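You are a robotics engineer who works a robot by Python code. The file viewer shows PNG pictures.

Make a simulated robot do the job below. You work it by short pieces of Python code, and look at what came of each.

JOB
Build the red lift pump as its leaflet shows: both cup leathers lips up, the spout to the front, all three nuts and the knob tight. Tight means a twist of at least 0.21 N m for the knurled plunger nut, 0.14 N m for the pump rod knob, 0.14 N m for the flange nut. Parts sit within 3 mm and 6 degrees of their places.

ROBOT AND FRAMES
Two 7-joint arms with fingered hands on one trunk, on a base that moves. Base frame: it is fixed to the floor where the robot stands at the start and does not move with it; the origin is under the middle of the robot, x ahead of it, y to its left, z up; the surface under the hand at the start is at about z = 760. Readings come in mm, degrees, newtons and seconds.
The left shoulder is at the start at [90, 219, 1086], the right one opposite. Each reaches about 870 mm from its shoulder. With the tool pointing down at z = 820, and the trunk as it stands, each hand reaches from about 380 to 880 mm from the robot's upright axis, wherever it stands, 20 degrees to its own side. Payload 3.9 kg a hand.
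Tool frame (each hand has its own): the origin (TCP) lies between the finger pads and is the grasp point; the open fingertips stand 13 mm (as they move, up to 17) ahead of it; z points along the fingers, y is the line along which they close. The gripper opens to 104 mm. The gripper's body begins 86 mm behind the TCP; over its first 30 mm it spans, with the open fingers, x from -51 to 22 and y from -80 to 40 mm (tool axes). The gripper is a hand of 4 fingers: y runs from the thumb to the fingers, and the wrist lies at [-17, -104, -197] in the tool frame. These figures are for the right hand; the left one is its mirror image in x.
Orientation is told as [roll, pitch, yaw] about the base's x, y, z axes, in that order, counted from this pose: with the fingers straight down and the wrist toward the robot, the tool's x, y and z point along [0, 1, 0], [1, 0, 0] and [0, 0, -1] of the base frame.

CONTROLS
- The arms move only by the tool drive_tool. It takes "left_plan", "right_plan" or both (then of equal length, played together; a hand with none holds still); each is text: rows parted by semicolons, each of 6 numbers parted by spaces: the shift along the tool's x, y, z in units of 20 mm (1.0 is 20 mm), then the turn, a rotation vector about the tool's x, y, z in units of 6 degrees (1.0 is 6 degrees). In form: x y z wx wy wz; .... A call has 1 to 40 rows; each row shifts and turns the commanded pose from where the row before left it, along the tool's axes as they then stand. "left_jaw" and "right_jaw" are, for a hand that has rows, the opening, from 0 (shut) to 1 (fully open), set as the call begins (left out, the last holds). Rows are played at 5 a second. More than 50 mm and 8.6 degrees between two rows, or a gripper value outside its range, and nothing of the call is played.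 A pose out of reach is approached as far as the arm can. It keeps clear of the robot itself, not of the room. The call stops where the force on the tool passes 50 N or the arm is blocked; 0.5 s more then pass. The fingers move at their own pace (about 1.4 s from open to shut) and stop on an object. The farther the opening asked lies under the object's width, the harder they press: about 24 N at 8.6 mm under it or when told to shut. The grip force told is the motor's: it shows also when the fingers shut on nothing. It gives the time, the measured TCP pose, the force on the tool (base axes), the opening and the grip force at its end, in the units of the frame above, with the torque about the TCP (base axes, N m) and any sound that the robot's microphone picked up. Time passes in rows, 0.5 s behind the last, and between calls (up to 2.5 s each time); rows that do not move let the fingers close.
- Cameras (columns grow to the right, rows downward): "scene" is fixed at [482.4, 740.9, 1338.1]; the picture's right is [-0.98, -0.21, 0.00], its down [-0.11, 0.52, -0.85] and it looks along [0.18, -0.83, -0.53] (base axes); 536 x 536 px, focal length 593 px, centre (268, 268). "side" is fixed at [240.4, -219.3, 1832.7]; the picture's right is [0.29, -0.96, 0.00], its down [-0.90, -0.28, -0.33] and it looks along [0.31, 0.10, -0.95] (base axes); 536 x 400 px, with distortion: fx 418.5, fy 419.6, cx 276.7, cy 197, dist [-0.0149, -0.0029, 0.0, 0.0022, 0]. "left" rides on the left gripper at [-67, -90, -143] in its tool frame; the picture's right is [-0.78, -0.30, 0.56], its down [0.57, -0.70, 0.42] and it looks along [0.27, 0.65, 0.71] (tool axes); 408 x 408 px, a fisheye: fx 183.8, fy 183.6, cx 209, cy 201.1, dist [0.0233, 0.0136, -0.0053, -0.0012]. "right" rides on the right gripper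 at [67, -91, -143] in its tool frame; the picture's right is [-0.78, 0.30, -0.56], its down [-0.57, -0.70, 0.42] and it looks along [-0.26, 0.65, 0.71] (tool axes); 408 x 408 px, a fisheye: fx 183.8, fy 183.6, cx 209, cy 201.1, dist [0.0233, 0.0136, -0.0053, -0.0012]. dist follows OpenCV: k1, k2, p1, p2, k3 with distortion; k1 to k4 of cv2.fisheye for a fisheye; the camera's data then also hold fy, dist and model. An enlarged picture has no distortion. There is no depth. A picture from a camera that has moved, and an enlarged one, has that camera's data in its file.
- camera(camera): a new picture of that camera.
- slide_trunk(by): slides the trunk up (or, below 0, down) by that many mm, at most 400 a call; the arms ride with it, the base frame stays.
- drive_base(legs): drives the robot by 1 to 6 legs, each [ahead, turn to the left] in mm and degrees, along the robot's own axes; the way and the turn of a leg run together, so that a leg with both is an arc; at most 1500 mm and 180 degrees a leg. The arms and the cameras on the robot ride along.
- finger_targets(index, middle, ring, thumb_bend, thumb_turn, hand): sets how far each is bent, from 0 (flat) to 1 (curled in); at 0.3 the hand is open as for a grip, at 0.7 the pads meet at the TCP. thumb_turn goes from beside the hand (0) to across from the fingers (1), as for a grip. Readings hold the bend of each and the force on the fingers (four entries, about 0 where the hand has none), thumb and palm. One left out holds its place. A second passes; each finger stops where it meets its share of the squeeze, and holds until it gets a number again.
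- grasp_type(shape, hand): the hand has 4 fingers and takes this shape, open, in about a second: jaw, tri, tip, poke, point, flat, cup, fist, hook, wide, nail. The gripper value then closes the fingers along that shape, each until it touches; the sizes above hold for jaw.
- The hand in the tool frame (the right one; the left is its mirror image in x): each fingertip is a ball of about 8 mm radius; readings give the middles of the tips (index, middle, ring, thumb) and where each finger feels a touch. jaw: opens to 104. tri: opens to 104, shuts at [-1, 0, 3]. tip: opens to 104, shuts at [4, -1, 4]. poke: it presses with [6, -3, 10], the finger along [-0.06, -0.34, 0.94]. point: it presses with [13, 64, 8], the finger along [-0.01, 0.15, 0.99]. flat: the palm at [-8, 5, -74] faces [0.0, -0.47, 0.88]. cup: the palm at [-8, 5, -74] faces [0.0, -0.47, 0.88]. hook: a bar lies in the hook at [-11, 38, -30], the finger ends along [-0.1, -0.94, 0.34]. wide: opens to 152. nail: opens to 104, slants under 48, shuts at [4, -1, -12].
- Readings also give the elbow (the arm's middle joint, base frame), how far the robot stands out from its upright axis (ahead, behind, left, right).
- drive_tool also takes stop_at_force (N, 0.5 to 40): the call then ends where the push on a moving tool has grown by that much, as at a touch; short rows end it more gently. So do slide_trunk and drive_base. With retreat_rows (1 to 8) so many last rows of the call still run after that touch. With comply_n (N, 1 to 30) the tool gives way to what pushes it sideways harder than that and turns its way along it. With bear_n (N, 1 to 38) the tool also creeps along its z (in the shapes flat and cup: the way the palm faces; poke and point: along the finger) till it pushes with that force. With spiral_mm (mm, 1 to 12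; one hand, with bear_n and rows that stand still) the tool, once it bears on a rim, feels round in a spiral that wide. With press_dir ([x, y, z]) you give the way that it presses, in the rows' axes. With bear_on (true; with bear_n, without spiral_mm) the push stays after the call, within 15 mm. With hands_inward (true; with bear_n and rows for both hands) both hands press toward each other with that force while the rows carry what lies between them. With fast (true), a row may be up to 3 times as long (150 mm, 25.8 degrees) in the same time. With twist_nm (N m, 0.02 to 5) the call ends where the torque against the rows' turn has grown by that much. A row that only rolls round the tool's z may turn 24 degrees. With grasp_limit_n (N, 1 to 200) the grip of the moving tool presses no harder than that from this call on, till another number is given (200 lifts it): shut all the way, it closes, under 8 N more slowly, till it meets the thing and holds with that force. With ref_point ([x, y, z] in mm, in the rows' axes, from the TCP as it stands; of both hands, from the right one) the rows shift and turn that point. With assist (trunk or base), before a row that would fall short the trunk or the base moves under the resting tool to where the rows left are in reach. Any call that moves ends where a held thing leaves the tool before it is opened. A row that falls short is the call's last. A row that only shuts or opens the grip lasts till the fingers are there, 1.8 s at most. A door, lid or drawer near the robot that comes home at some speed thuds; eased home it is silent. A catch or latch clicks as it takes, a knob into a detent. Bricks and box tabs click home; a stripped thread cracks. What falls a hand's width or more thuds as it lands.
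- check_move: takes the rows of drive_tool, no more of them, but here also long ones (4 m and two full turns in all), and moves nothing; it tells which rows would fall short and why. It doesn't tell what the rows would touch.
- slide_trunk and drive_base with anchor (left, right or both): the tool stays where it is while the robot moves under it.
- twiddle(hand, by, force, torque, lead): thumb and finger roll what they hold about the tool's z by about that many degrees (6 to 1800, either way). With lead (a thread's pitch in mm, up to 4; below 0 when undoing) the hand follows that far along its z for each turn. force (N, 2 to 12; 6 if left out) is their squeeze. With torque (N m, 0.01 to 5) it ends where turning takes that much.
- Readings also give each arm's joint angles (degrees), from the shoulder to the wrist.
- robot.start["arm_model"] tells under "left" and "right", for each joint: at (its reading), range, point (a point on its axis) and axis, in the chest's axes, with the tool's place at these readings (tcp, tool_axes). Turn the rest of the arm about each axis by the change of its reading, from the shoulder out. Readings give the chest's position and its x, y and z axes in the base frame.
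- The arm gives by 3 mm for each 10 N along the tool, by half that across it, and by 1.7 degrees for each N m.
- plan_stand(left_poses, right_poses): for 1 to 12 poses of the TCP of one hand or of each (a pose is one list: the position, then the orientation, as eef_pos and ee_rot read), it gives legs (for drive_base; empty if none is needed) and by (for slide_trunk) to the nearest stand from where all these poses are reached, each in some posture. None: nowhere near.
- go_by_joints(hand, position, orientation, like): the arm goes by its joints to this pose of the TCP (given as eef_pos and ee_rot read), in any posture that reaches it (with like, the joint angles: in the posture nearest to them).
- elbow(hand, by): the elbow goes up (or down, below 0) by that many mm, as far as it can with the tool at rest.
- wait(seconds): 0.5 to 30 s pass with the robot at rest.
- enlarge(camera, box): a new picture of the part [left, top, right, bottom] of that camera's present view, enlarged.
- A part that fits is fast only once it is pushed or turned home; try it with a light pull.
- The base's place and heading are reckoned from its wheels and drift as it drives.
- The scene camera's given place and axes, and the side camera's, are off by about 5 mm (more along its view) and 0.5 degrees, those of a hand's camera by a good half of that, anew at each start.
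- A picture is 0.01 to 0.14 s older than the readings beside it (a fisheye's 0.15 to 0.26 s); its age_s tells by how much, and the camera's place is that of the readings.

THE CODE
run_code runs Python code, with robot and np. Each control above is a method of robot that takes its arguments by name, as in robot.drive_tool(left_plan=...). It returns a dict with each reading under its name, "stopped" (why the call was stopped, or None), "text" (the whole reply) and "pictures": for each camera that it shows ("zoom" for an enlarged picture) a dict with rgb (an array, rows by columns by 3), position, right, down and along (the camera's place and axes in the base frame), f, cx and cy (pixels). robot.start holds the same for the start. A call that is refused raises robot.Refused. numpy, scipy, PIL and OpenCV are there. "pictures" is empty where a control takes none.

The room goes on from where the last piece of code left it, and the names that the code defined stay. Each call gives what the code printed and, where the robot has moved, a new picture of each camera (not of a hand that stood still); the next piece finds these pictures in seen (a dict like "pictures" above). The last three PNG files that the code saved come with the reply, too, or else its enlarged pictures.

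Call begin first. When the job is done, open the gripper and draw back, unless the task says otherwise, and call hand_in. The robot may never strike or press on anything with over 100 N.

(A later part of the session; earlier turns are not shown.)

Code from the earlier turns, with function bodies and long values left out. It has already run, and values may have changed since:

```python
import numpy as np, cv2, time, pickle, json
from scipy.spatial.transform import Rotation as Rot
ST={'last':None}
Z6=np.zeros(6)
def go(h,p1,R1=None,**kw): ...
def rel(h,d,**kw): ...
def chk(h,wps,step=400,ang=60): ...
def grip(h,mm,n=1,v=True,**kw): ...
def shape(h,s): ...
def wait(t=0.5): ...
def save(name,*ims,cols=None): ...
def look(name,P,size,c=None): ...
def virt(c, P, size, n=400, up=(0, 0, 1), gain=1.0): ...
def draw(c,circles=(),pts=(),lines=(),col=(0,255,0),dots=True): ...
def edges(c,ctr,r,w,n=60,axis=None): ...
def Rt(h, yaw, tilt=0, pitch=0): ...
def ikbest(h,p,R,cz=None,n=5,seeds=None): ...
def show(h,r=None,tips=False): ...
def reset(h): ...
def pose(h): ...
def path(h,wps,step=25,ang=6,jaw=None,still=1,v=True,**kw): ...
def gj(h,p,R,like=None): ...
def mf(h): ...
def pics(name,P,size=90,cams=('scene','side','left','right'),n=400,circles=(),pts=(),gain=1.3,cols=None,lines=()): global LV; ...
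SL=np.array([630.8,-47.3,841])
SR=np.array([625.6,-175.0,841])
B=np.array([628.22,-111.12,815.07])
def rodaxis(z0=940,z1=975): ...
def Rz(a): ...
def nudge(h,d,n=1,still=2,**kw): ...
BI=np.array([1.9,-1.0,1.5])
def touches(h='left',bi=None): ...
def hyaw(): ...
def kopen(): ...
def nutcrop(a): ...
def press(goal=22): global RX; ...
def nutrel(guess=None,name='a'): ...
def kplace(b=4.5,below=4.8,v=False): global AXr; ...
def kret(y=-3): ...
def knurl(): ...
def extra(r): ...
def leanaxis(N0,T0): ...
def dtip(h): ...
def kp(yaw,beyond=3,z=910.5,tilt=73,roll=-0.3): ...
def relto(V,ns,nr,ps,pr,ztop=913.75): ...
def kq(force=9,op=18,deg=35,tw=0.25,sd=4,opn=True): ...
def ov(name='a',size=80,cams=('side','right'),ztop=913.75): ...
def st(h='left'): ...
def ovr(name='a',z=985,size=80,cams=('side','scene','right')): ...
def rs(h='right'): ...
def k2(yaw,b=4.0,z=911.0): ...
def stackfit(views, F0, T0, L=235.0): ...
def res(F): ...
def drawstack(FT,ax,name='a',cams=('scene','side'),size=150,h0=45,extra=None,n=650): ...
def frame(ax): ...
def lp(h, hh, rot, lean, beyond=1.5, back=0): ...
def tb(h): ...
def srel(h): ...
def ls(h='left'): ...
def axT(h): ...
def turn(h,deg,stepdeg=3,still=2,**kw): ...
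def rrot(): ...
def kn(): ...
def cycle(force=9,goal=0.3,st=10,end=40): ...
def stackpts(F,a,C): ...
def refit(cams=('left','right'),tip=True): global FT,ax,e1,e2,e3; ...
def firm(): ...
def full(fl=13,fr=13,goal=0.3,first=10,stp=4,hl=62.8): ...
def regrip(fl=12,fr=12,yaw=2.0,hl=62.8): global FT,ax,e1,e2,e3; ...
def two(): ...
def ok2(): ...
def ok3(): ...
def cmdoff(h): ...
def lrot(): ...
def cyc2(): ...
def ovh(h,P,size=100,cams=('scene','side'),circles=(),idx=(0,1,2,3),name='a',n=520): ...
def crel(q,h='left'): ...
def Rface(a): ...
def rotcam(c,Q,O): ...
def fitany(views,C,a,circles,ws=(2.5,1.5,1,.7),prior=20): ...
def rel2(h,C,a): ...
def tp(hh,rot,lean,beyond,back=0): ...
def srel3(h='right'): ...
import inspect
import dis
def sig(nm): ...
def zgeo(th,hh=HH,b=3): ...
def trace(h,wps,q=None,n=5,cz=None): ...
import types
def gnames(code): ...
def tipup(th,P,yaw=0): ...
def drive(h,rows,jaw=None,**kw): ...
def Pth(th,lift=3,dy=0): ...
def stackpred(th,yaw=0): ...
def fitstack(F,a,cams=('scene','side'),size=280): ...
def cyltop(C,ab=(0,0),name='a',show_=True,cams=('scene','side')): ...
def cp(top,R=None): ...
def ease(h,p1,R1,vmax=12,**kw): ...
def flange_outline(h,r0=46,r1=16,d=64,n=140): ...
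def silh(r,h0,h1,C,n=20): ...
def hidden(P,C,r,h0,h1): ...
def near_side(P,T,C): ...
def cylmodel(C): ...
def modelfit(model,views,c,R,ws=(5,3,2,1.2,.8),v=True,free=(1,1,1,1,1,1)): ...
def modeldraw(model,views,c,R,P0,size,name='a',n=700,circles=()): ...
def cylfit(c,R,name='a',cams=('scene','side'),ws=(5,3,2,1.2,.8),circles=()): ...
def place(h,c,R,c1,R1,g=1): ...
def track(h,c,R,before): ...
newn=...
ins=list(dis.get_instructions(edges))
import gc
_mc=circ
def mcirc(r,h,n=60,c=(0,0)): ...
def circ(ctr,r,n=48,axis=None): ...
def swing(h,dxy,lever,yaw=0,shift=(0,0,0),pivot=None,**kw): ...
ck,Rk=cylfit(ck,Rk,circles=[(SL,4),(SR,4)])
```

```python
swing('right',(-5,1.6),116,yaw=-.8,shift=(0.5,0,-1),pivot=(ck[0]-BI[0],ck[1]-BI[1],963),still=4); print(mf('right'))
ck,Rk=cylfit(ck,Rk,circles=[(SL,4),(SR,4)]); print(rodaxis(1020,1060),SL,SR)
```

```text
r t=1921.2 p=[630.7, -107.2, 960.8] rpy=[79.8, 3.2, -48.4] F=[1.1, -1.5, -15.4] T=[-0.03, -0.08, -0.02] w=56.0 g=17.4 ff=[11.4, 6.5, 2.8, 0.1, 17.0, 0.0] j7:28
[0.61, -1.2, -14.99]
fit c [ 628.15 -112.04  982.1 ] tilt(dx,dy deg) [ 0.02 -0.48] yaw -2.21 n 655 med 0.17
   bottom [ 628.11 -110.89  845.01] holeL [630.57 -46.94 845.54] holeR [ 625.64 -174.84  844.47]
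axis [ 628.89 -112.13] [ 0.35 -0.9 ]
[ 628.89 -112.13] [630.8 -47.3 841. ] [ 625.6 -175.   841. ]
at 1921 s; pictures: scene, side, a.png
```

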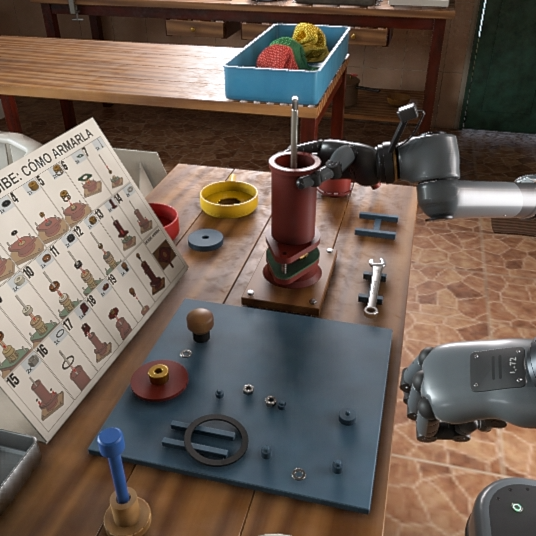

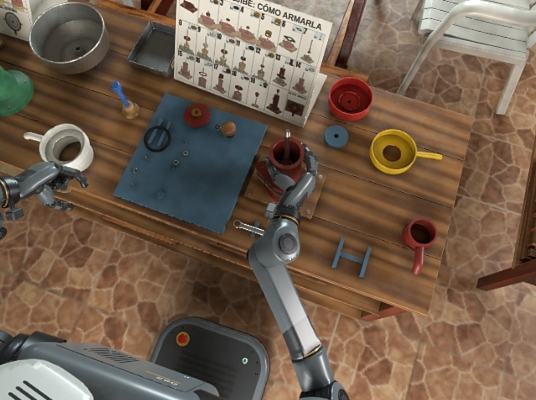

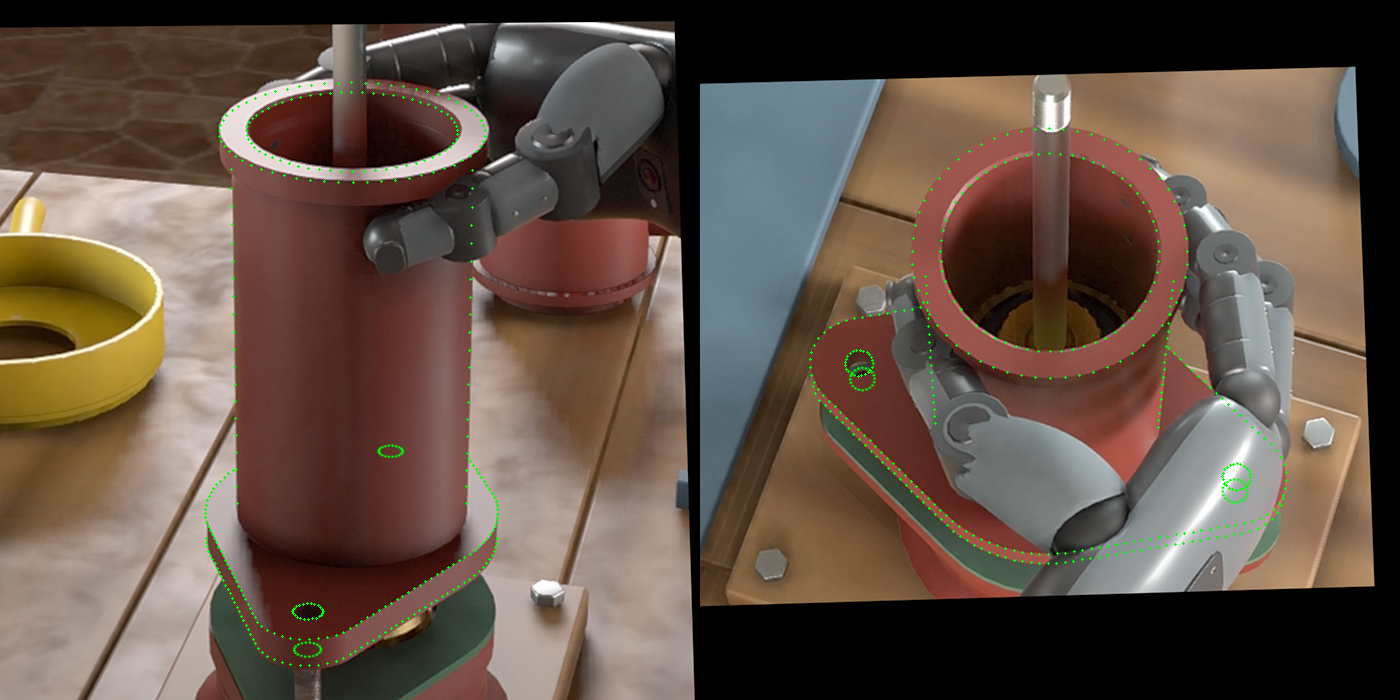

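```python
bf=pose('right')
r=nudge('right',(0,0,-30),n=15,still=2,stop_at_force=8); show('right'); wait(.5); print(mf('right'))
ck,Rk=cylfit(*track('right',ck,Rk,bf),circles=[(SL,4),(SR,4)]); print(rodaxis(1020,1060))
```

```text
>> stopped in row 14 (right hand): the force on the tool changed by as much as was asked; the commanded pose now lies on the row's line, as far along as the tool got
r t=1924.5 p=[632.1, -105.1, 935.8] rpy=[79.9, 3.9, -48.3] F=[1.9, -0.7, -8.7] T=[0.23, 0.15, -0.01] w=56.1 g=16.7 ff=[11.9, 5.4, 2.2, 0.0, 16.3, 0.1] j7:26 STOP=stopped in row 14 (right hand): the force on the tool changed by as much as was asked; the commanded pose now lies on the row's line, as far along as the tool got
[2.29, 0.27, -7.78]
fit c [ 626.92 -111.12  956.77] tilt(dx,dy deg) [-0.49  0.03] yaw -3.21 n 646 med 0.21
   bottom [ 628.09 -111.2   819.68] holeL [631.67 -47.3  819.67] holeR [ 624.51 -175.1   819.68]
axis [ 628.18 -111.81] [ 1.  -1.4]
[ 628.18 -111.81]
at 1925 s; pictures: scene, right, side, a.png
```

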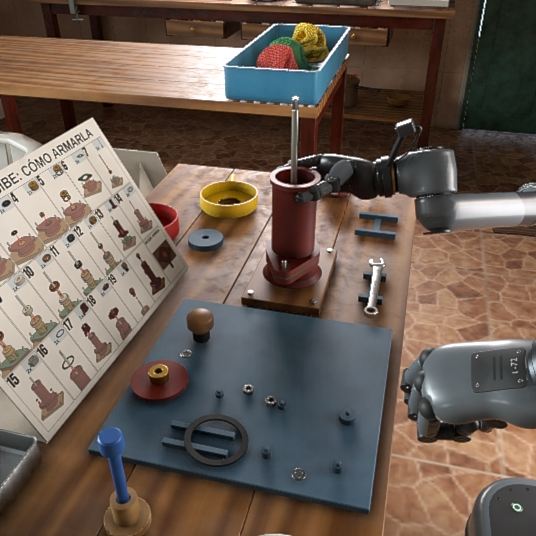

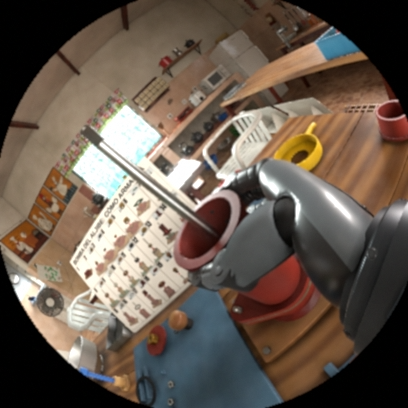

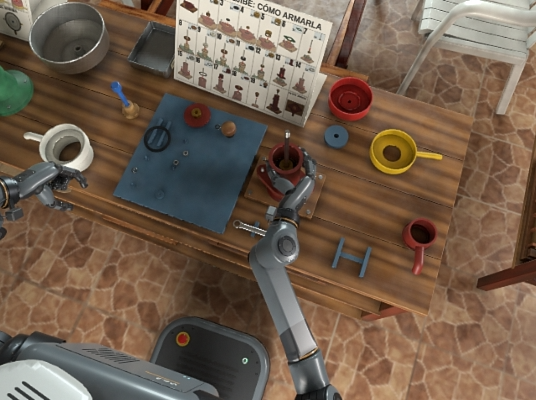

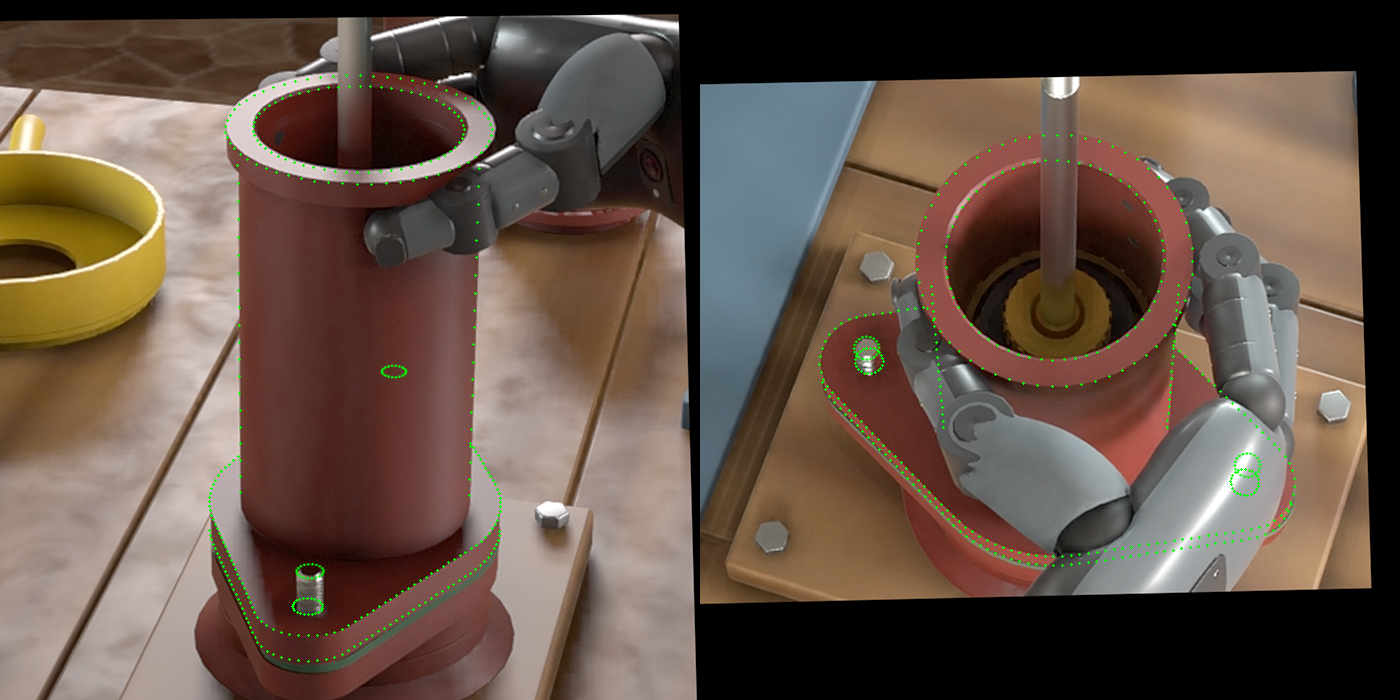

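```python
bf=pose('right')
swing('right',(1,-.3),116,yaw=1.0,shift=(0,0,-3.5),pivot=(ck[0]-BI[0],ck[1]-BI[1],936),still=3); print(mf('right'))
ck,Rk=cylfit(ck,Rk,circles=[(SL,4),(SR,4)])
```

```text
r t=1926.1 p=[632.0, -104.6, 934.6] rpy=[80.4, 3.4, -47.5] F=[3.8, 0.4, -2.7] T=[0.2, 0.14, -0.1] w=56.6 g=18.1 ff=[13.2, 6.1, 2.3, 0.0, 17.5, 0.0] j7:25
[3.76, -0.63, -2.43]
fit c [ 627.24 -111.24  956.63] tilt(dx,dy deg) [-0.28 -0.1 ] yaw -2.73 n 653 med 0.21
   bottom [ 627.92 -111.    819.53] holeL [630.96 -47.07 819.66] holeR [ 624.87 -174.93  819.4 ]
at 1926 s; pictures: scene, side, a.png
```

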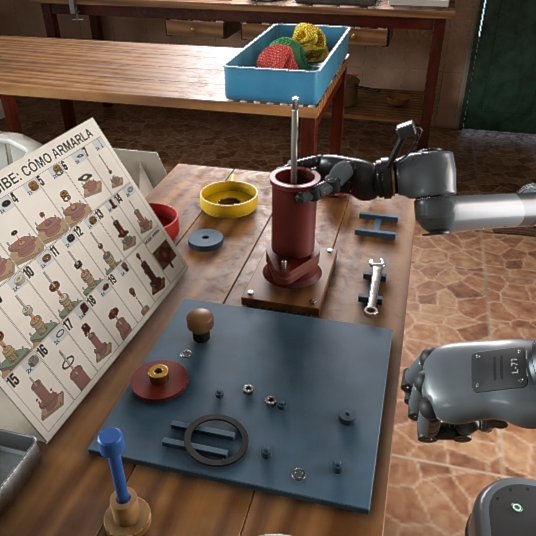

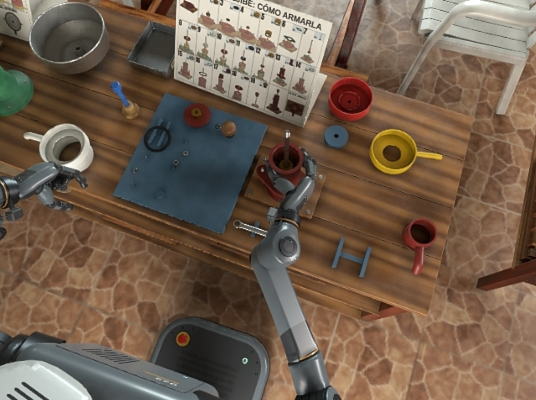

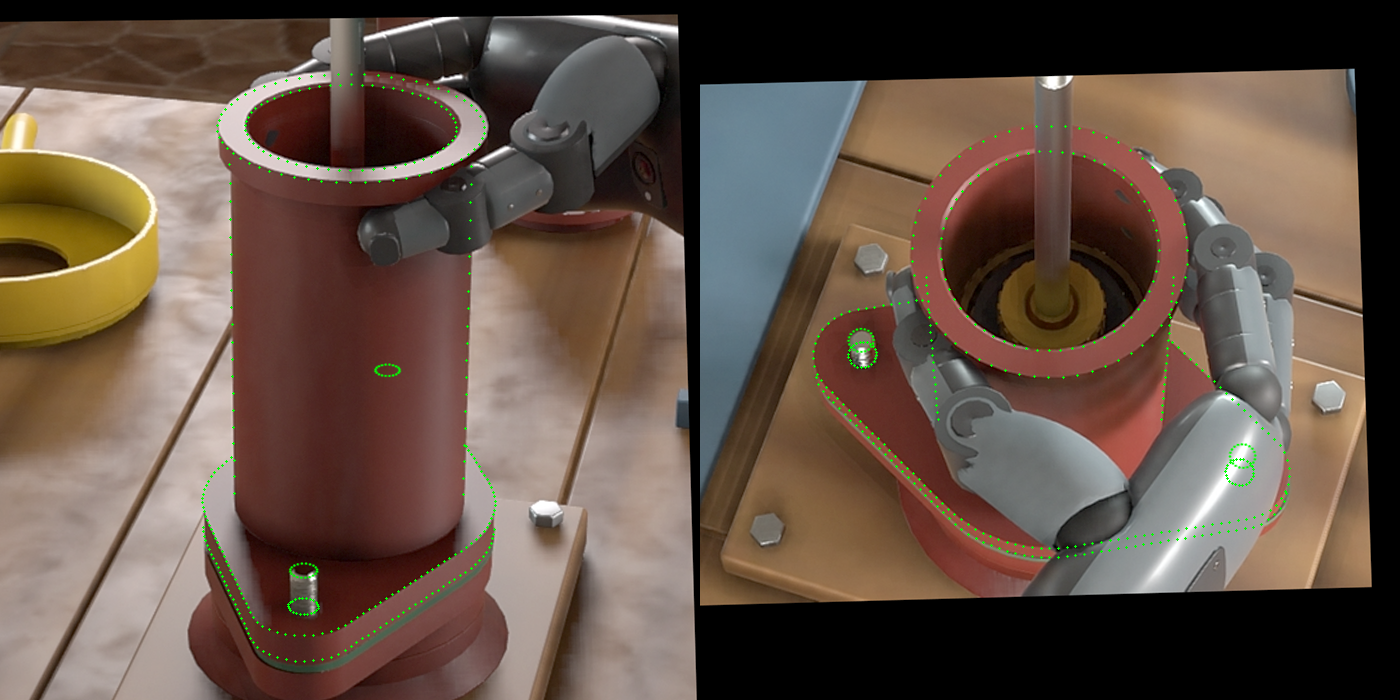

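```python
grip('right',104,n=5); reset('right')
p_,R_=pose('right'); zh=np.r_[R_[:2,2],0]; zh/=np.linalg.norm(zh)
path('right',[(p_-zh*70+[0,0,5],R_),(p_-zh*110+[0,-60,60],R_)],step=12,stop_at_force=5)
go('right',np.array([540,-330,1000.]),R_,step=20)
ck,Rk=cylfit(ck,Rk); RX=rodaxis(1000,1055)
V1=pics('b',np.r_[B[:2],822],size=180,cams=('scene','side','right'),n=520)
```

```text
r t=1933.7 p=[632.5, -105.9, 934.3] rpy=[80.4, 2.7, -47.6] F=[0.6, 0.7, 0.6] T=[-0.02, -0.01, -0.03] w=93.9 g=0.1 ff=[0.0, 0.0, 0.1, 0.0, 0.0, 0.0] j7:25
   tips=[[12.0, 58.6, 1.6], [-10.9, 58.3, 3.4], [-35.1, 60.5, 0.8], [0.5, -59.8, 0.7]] bend=[0.31, 0.3, 0.3, 0.36, 0.98]
r t=1941.5 p=[551.5, -243.0, 990.6] rpy=[80.4, 2.8, -47.5] F=[0.0, 0.1, 0.4] T=[0.0, 0.03, -0.02] w=93.9 g=0.1 ff=[0.0, 0.0, 0.0, 0.0, 0.1, 0.0] j4:12
r t=1943.3 p=[539.2, -328.4, 1000.4] rpy=[80.4, 2.8, -47.5] F=[-0.5, -0.9, 0.2] T=[0.0, -0.01, -0.01] w=93.9 g=0.1 ff=[0.0, 0.1, 0.1, 0.1, 0.0, 0.0] j4:15
fit c [ 628.19 -111.14  957.01] tilt(dx,dy deg) [ 0.09 -0.17] yaw -2.72 n 681 med 0.21
   bottom [ 627.98 -110.73  819.91] holeL [631.01 -46.8  820.1 ] holeR [ 624.94 -174.66  819.72]
axis [ 628.26 -111.69] [ 0.9 -1.5]
at 1950 s; pictures: scene, right, side, a.png, b.png
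```

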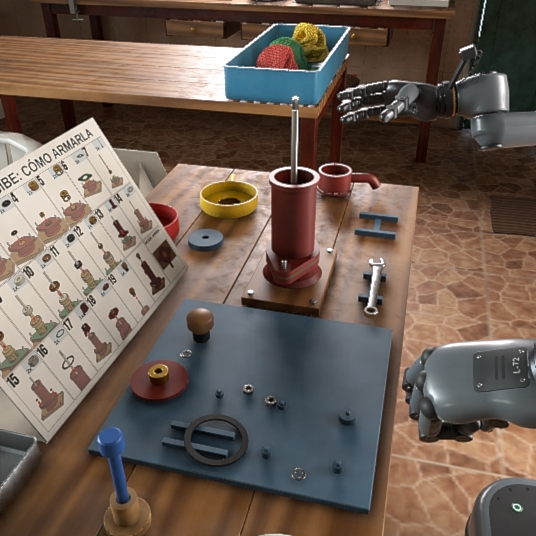

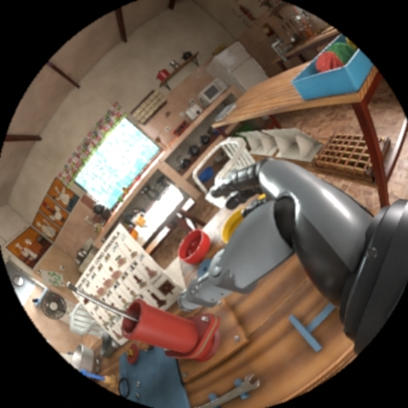

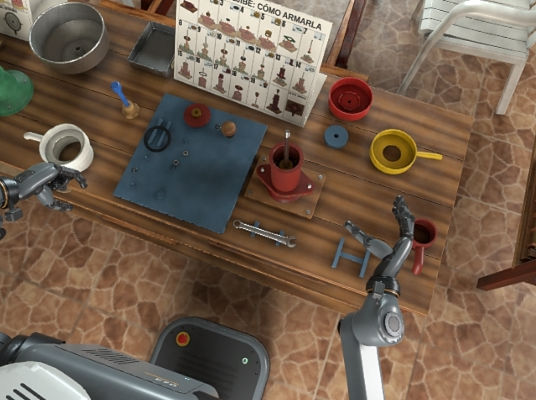

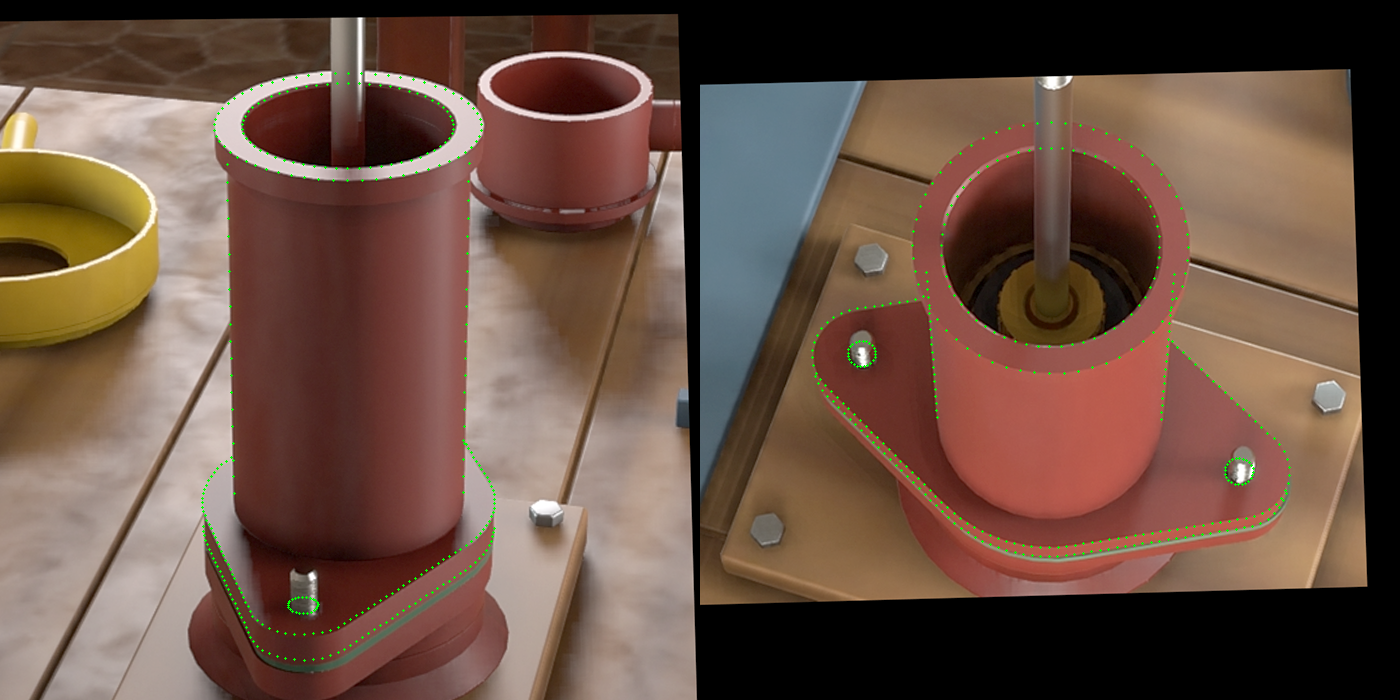

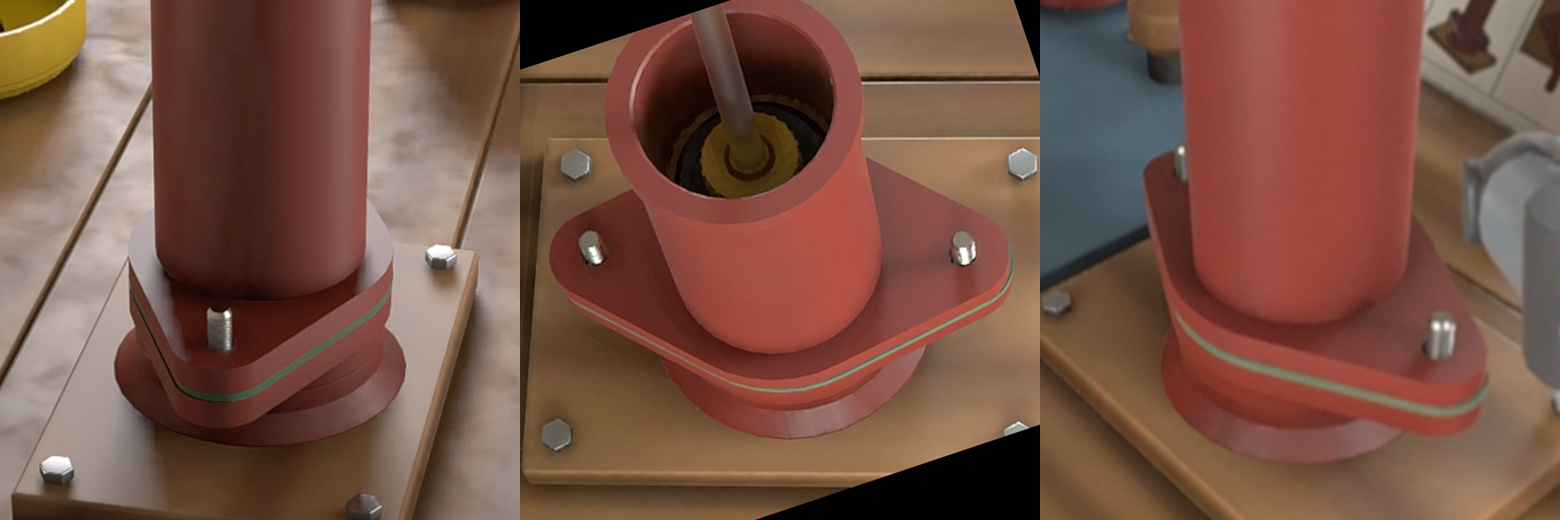

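```python
W1=np.array([741.8,126.1,774.9]); W2=np.array([547.6,299.7,775.0]); N1=np.array([634.6,181.5,780]); N2=np.array([601.5,196,780.])
ims=[]
for P,r in ((W1,8),(W2,8),(N1,6.5),(N2,6.5),(SL,3.4),(SR,3.4)):
    for c in ('scene','side'):
        v=virt(look(c,P,60),P,40,260,gain=1.4,up=(1,0,0) if c=='side' else (0,0,1)); ims.append(draw(v,[(P,r),(P,4.2)] if r>4 else [(P,r)]))
save('a',*ims,cols=6)
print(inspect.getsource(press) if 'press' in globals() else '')
```

```text
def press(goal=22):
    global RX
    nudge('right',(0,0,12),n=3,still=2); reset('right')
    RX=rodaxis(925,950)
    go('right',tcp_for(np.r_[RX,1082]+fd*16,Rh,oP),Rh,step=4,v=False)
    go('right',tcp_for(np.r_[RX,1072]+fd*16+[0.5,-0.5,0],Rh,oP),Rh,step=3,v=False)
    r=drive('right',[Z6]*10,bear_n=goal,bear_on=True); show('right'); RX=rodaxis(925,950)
at 1961 s; pictures: a.png
```

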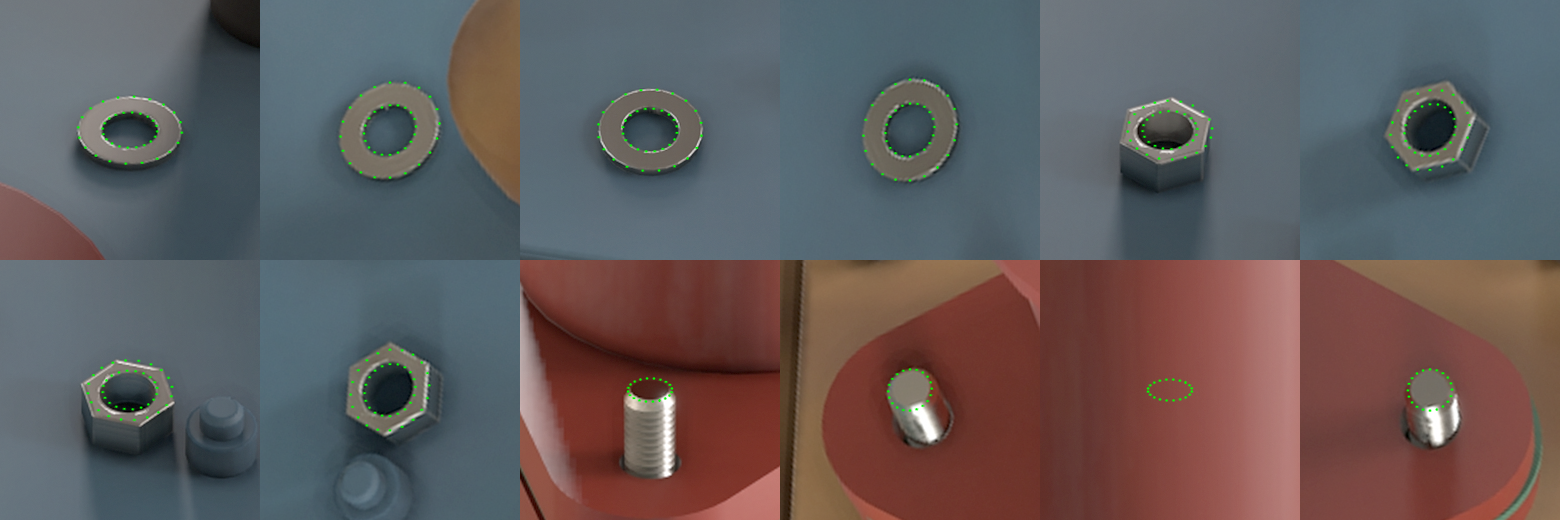

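```python
reset('left'); RV=Rt('left',0,0,0)
w_=[(np.array([520,300,920.]),Rt('left',0,10,0)),(np.array([700,150,880.]),RV)]
print(chk('left',w_+[(np.r_[W1[:2],785],RV),(np.r_[SL[:2],880]+[0,60,0],RV),(np.r_[SL[:2],840],RV)]))
path('left',w_,step=25)
shape('left','nail')
for mm in (48,36,26,20,16,10,0):
    grip('left',mm,n=3,v=False,grasp_limit_n=5); T_=np.array(ST['last']['left_fingertips']); print(mm,ST['last']['left_gripper_width'],T_.tolist())
grip('left',26,n=3)
```

```text
left hand would fall short: row 2, 3, 4, 5 (row 2: joint 1, 2 at its end (1 is at the shoulder); short by 106.0 mm and 4.0 degrees; another posture of the arm reaches the last pose; with assist the robot looks for a place from which the rows are in reach)
left fingertips at the last pose, as now bent (base frame): [[658.0, -57.0, 836.0], [627.0, -37.0, 886.0], [623.0, -18.0, 894.0], [600.0, -48.0, 837.0]]
  >> left hand out of reach, approached as far as the arm can: row 11 (row 11: joint 1, 2 at its end (1 is at the shoulder); short by 11.0 mm and 0.0 degrees)
l t=1966.5 p=[619.9, 217.1, 898.6] rpy=[-4.4, 0.0, 0.0] F=[-0.2, 0.4, -0.3] T=[0.01, -0.02, -0.02] w=41.6 g=0.0 ff=[0.0, 0.1, 0.0, 0.1, 0.0, 0.0] j1:-0
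48 47.7 [[-9.8, 30.7, -12.2], [10.7, -4.0, -45.6], [30.1, -7.1, -53.9], [-0.1, -31.9, -12.3]]
36 36.1 [[-8.8, 25.0, -11.5], [11.2, -3.4, -46.7], [30.1, -7.1, -53.9], [-1.0, -26.4, -12.5]]
26 26.4 [[-9.2, 19.3, -12.4], [11.2, -3.4, -46.7], [30.1, -7.1, -53.9], [-0.3, -22.4, -13.0]]
20 20.9 [[-9.0, 16.9, -12.6], [11.2, -3.4, -46.7], [30.1, -7.1, -53.9], [-0.7, -19.8, -14.2]]
16 15.8 [[-9.1, 15.6, -11.8], [11.2, -3.4, -46.7], [30.1, -7.1, -53.9], [-0.8, -17.5, -13.1]]
10 9.4 [[-8.0, 11.1, -12.2], [11.2, -3.4, -46.7], [30.1, -7.1, -53.9], [-1.6, -14.4, -13.2]]
0 0.0 [[-7.2, 2.9, -12.2], [10.5, -3.2, -50.3], [30.0, -7.8, -57.7], [-0.3, -7.2, -14.5]]
l t=1981.7 p=[620.0, 217.2, 898.6] rpy=[-4.4, 0.0, 0.1] F=[-0.2, 0.0, 0.7] T=[0.05, 0.01, 0.02] w=25.4 g=0.1 ff=[0.1, 0.0, 0.1, 0.0, 0.1, 0.1] j1:-0
   tips=[[-9.0, 20.0, -12.1], [11.3, -2.7, -45.6], [30.2, -7.5, -53.8], [-0.3, -22.1, -13.2]] bend=[0.71, 0.93, 0.95, 0.5, 1.0]
at 1982 s; pictures: scene, left, side
```

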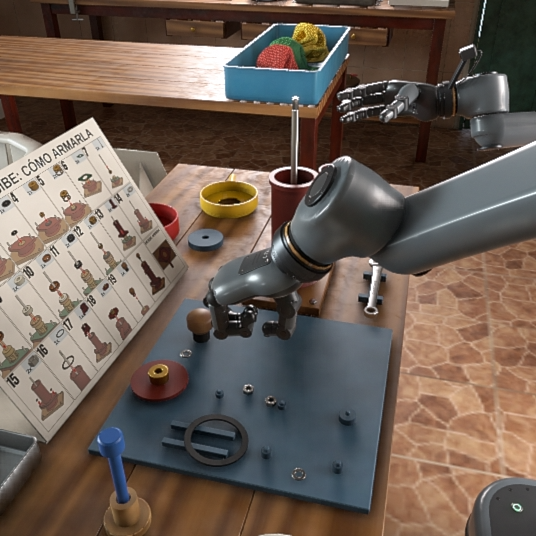

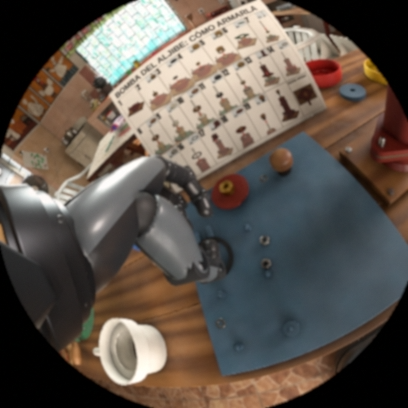

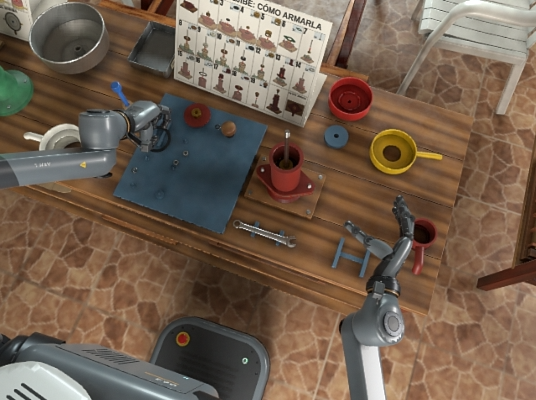

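```python
print(ST['last']['left_joint angles'],ST['last']['left_elbow'],robot.start['arm_model']['left']['range'])
for P in (np.array([620,217,900.]),np.r_[W1[:2],775],np.r_[SL[:2],830]):
    print(P,[(round(o[0]),o[1].round().tolist(),o[2].round().tolist()) for o in ikbest('left',P,RV)])
```

```text
[-66.2, 146.8, 47.8, 107.5, 63.9, -28.4, 82.5] [242.6, 398.4, 1258.9] [[-66.0, 170.0], [-23.0, 147.0], [-147.0, 147.0], [2.0, 144.0], [-164.0, 164.0], [-115.0, 115.0], [-172.0, 172.0]]
[620. 217. 900.] [(36, [63.0, 73.0, -61.0, 96.0, -115.0, 59.0, -136.0], [258.0, 456.0, 1136.0]), (31, [37.0, 58.0, -37.0, 113.0, 41.0, -76.0, 52.0], [241.0, 439.0, 1020.0]), (31, [42.0, 64.0, -45.0, 113.0, 44.0, -72.0, 56.0], [243.0, 451.0, 1051.0]), (23, [27.0, 26.0, -14.0, 108.0, 19.0, -92.0, 28.0], [237.0, 331.0, 910.0])]
[741.8 126.1 775. ] [(52, [53.0, 29.0, -54.0, 66.0, 32.0, -58.0, 49.0], [326.0, 301.0, 991.0]), (48, [50.0, 25.0, -47.0, 65.0, 27.0, -60.0, 45.0], [320.0, 290.0, 976.0]), (33, [44.0, 10.0, -22.0, 61.0, 8.0, -64.0, 29.0], [301.0, 229.0, 939.0]), (31, [74.0, 37.0, -83.0, 49.0, -110.0, 42.0, -141.0], [362.0, 307.0, 1092.0])]
[630.8 -47.3 830. ] [(44, [88.0, 30.0, -89.0, 73.0, -120.0, 59.0, -106.0], [378.0, 254.0, 1148.0]), (36, [58.0, 23.0, -64.0, 88.0, 26.0, -79.0, 73.0], [339.0, 264.0, 998.0]), (34, [54.0, 20.0, -60.0, 87.0, 22.0, -81.0, 70.0], [331.0, 256.0, 982.0]), (27, [42.0, 4.0, -42.0, 82.0, 3.0, -84.0, 53.0], [286.0, 199.0, 924.0])]
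at 1982 s; pictures: none, as the robot has not moved
```

```python
reset('left'); rel('left',(-30,30,70),step=20)
r=gj('left',np.array([600,250,970.]),RV,like=[45,65,-45,113,44,-72,56]); show('left'); print(ST['last']['left_joint angles'],ST['last']['left_elbow'])
w_=[(np.array([730,140,880.]),RV),(np.r_[W1[:2],785],RV),(np.r_[SL[:2],880]+[0,60,0],RV),(np.r_[SL[:2],830],RV)]
print(chk('left',w_))
```

```text
l t=1985.6 p=[589.2, 245.9, 966.1] rpy=[-4.4, 0.0, 0.0] F=[0.4, 0.7, 0.7] T=[0.03, 0.02, -0.01] w=25.4 g=0.0 ff=[0.0, 0.0, 0.0, 0.0, 0.0, 0.1] j2:11
l t=1989.3 p=[600.0, 250.6, 968.1] rpy=[0.1, 0.1, -0.3] F=[-0.2, -0.7, 0.2] T=[-0.01, -0.01, -0.05] w=25.4 g=0.0 ff=[0.1, 0.1, 0.1, 0.0, 0.0, 0.0] j4:25
   q [41.7, 72.5, -35.1, 119.2, 55.3, -75.5, 52.3] elbow [222.1, 473.7, 1086.4]
l t=1989.3 p=[600.0, 250.6, 968.1] rpy=[0.1, 0.1, -0.3] F=[-0.2, -0.7, 0.2] T=[-0.01, -0.01, -0.05] w=25.4 g=0.0 ff=[0.1, 0.1, 0.1, 0.0, 0.0, 0.0] j4:25
[41.7, 72.5, -35.1, 119.2, 55.3, -75.5, 52.3] [222.1, 473.7, 1086.4]
every row is in reach
left fingertips at the last pose, as now bent (base frame): [[653.0, -57.0, 844.0], [629.0, -37.0, 878.0], [625.0, -18.0, 885.0], [611.0, -48.0, 845.0]]
at 1990 s; pictures: scene, left, side
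```

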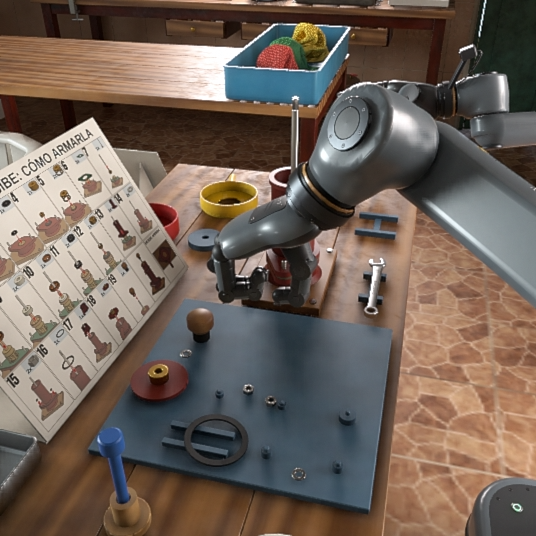

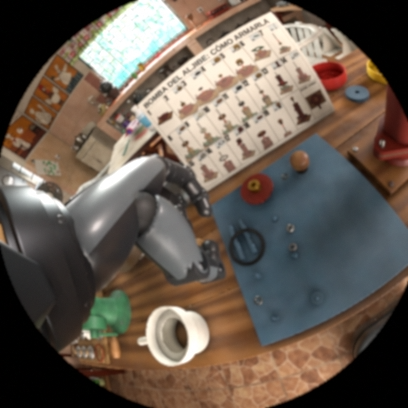

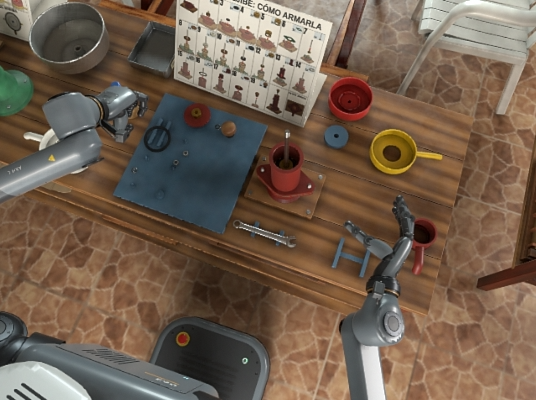

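```python
ON={'left':np.array([-4.8,-1.1,-4.]),'right':np.array([4.8,-1.1,-4.])}
def above(h,P,dz,R=None):
    R=Rt(h,0,0,0) if R is None else R
    return np.r_[P[:2],P[2]+dz]-BI-R@ON[h],R
path('left',[above('left',W1,90)],step=25)
go('left',*above('left',W1,12),step=10,stop_at_force=3,still=3)
ovh('left',W1+[0,0,10],size=80,cams=('scene','side','left'),circles=[(W1,8)],idx=(0,3))
```

```text
l t=1994.1 p=[741.9, 133.7, 859.9] rpy=[0.2, -0.2, 0.3] F=[-1.0, -0.4, 0.1] T=[-0.01, -0.02, 0.02] w=25.4 g=0.1 ff=[0.0, 0.0, 0.0, 0.0, 0.0, 0.0] j6:50
l t=1998.2 p=[741.3, 131.4, 781.0] rpy=[0.2, -0.2, 0.3] F=[0.2, -1.1, -0.1] T=[0.0, 0.01, 0.0] w=25.4 g=0.0 ff=[0.0, 0.0, 0.1, 0.0, 0.1, 0.0] j2:56
at 2001 s; pictures: scene, left, side, a.png
```

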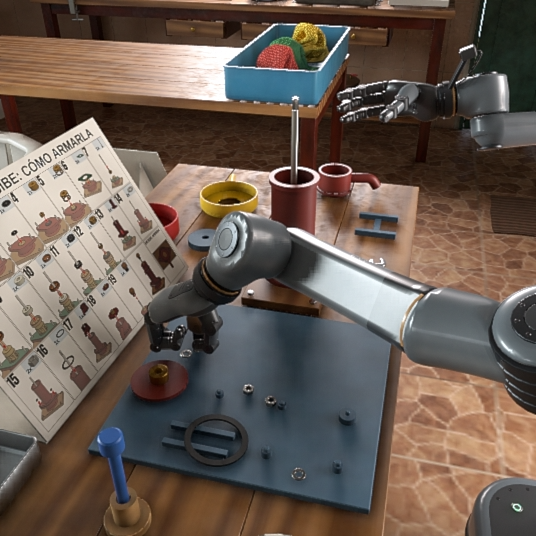

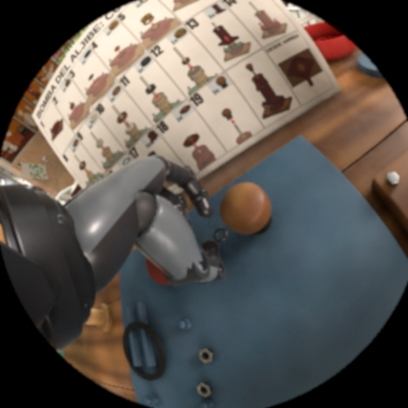

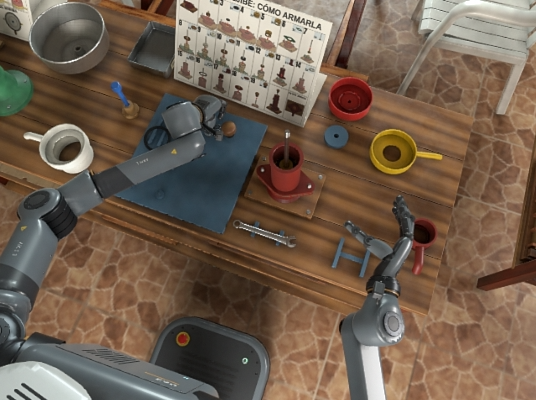

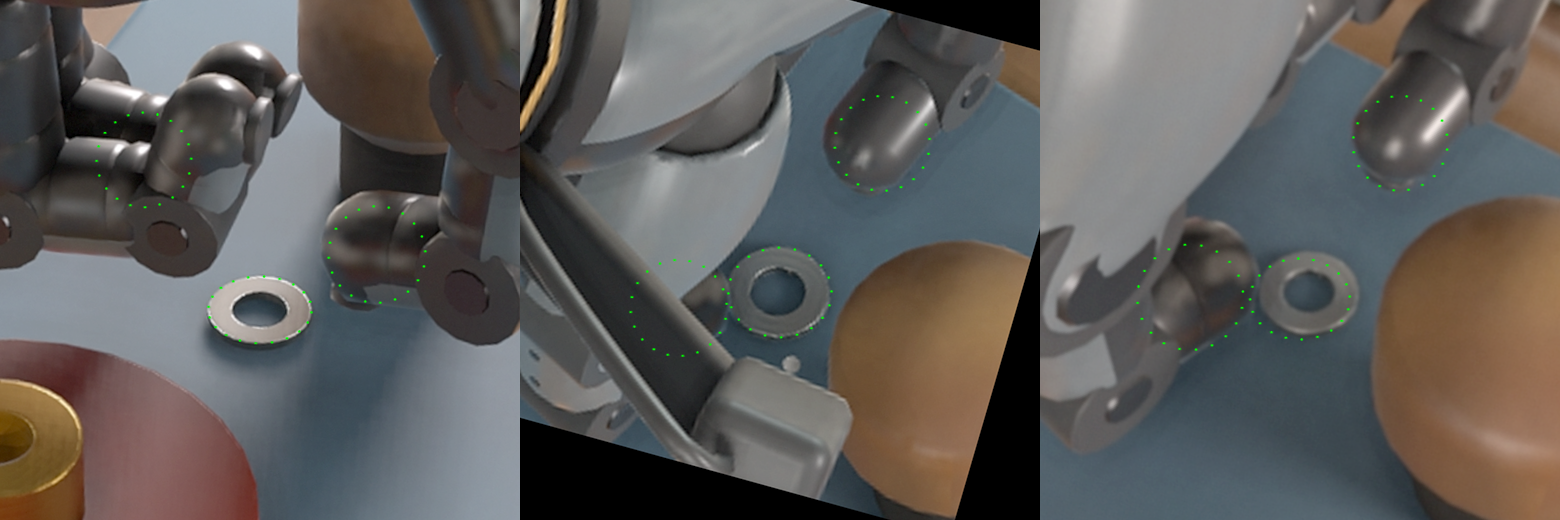

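```python
nudge('left',(-.3,.5,-6),n=2,still=0,stop_at_force=2)
r=drive('left',[Z6]*10,bear_n=3); show('left',tips=True)
r=drive('left',[Z6]*10,jaw=0,bear_n=3,grasp_limit_n=5); show('left',tips=True); print(ST['last'].get('left_touch'))
reset('left'); nudge('left',(0,0,24),n=3,still=3); show('left',tips=True)
p_,R_=pose('left'); Pw=p_+BI+R_@ON['left']
ovh('left',Pw,size=70,cams=('scene','side','left'),circles=[(Pw,8)],idx=(0,3))
```

```text
l t=2006.3 p=[740.2, 131.5, 765.1] rpy=[0.1, -0.3, 0.3] F=[0.3, 1.0, 2.8] T=[-0.06, 0.0, 0.0] w=25.6 g=0.0 ff=[1.7, 0.1, 0.0, 0.0, 1.2, 0.1] j2:55
   tips=[[-9.0, 20.0, -12.1], [11.3, -2.7, -45.6], [30.2, -7.5, -53.8], [-0.3, -22.1, -13.2]] bend=[0.71, 0.93, 0.95, 0.5, 1.0]
l t=2008.9 p=[740.1, 131.2, 765.1] rpy=[-0.1, 0.1, 0.2] F=[0.5, -0.4, 2.4] T=[-0.02, -0.01, -0.01] w=8.2 g=4.8 ff=[5.3, 0.1, 0.0, 0.0, 6.6, 0.1] j2:55
   tips=[[-8.7, 9.5, -12.1], [10.2, -3.0, -55.4], [29.9, -5.8, -62.4], [0.2, -14.3, -12.8]] bend=[0.75, 0.99, 1.0, 0.5, 1.0]
[[-3.4, 4.4, -4.9], None, None, [-3.7, -9.8, -5.0]]
l t=2010.4 p=[740.7, 132.1, 786.9] rpy=[0.0, 0.2, 0.2] F=[-0.1, -0.2, -0.3] T=[-0.02, 0.01, -0.04] w=7.9 g=5.0 ff=[4.0, 0.0, 0.0, 0.0, 3.9, 0.0] j2:56
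   tips=[[-8.7, 9.5, -12.1], [11.7, -1.9, -54.6], [30.3, -5.0, -62.4], [0.3, -16.4, -13.3]] bend=[0.75, 0.99, 1.0, 0.5, 1.0]
at 2013 s; pictures: scene, left, side, a.png
```

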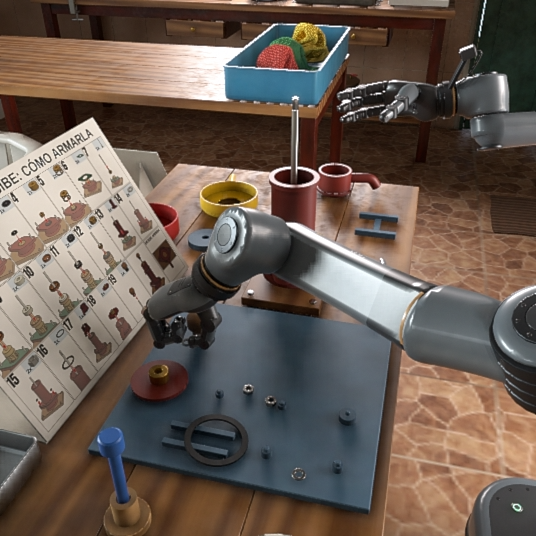

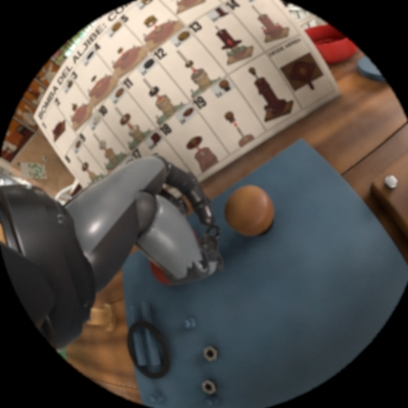

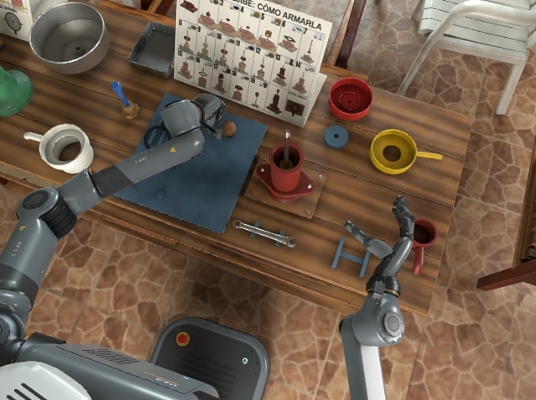

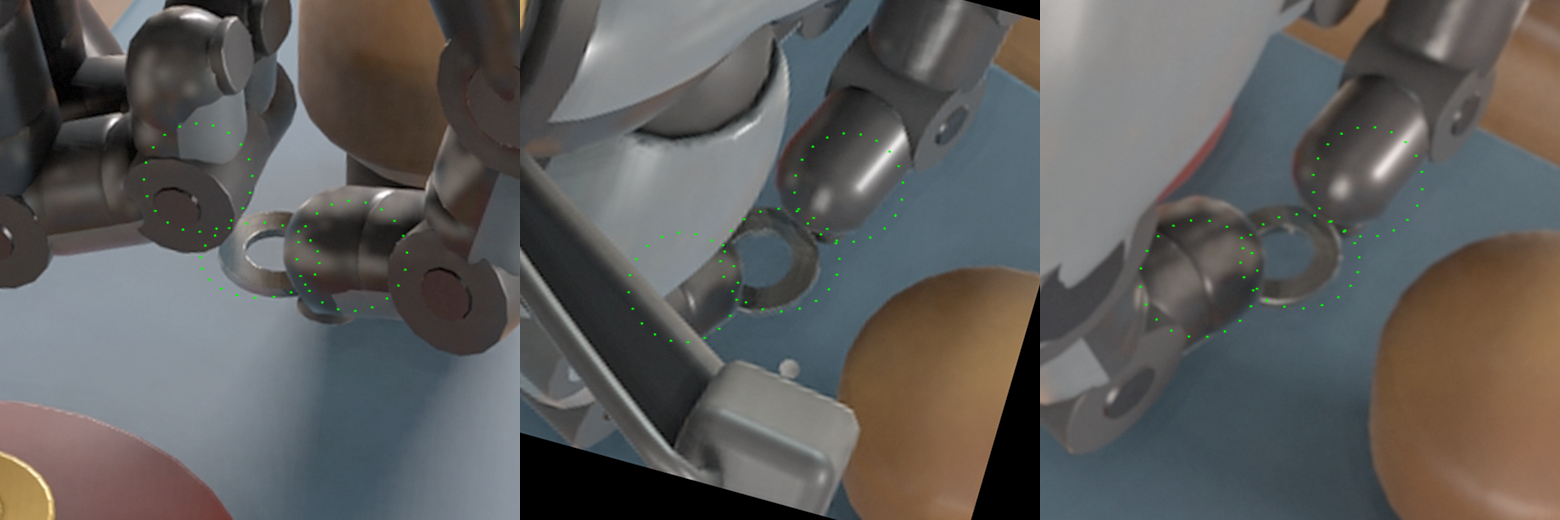

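```python
w_=[above('left',W1,105),above('left',SL+[20,80,0],39),above('left',SL+[0,25,0],12)]
assert 'every row' in chk('left',w_)
path('left',w_,step=20,still=4); show('left',tips=True)
p_,R_=pose('left'); Pw=p_+BI+R_@np.array([-3.6,-2.7,-5])
V1=pics('a',Pw,size=40,cams=('scene','side','left'),n=500,circles=[(Pw,8),(Pw,4.2)])
```

```text
l t=2019.5 p=[629.6, -16.1, 847.2] rpy=[-0.1, -0.1, -0.1] F=[0.1, -0.3, 0.4] T=[-0.01, -0.02, -0.04] w=7.9 g=4.8 ff=[4.5, 0.1, 0.1, 0.0, 4.7, 0.0] j6:34
l t=2019.5 p=[629.6, -16.1, 847.2] rpy=[-0.1, -0.1, -0.1] F=[0.1, -0.3, 0.4] T=[-0.01, -0.02, -0.04] w=7.9 g=4.8 ff=[4.5, 0.1, 0.1, 0.0, 4.7, 0.0] j6:34
   tips=[[-8.5, 10.8, -12.4], [11.7, -1.9, -54.6], [30.3, -5.0, -62.4], [-0.6, -14.4, -12.9]] bend=[0.75, 0.99, 1.0, 0.5, 1.0]
at 2022 s; pictures: scene, left, side, a.png
```

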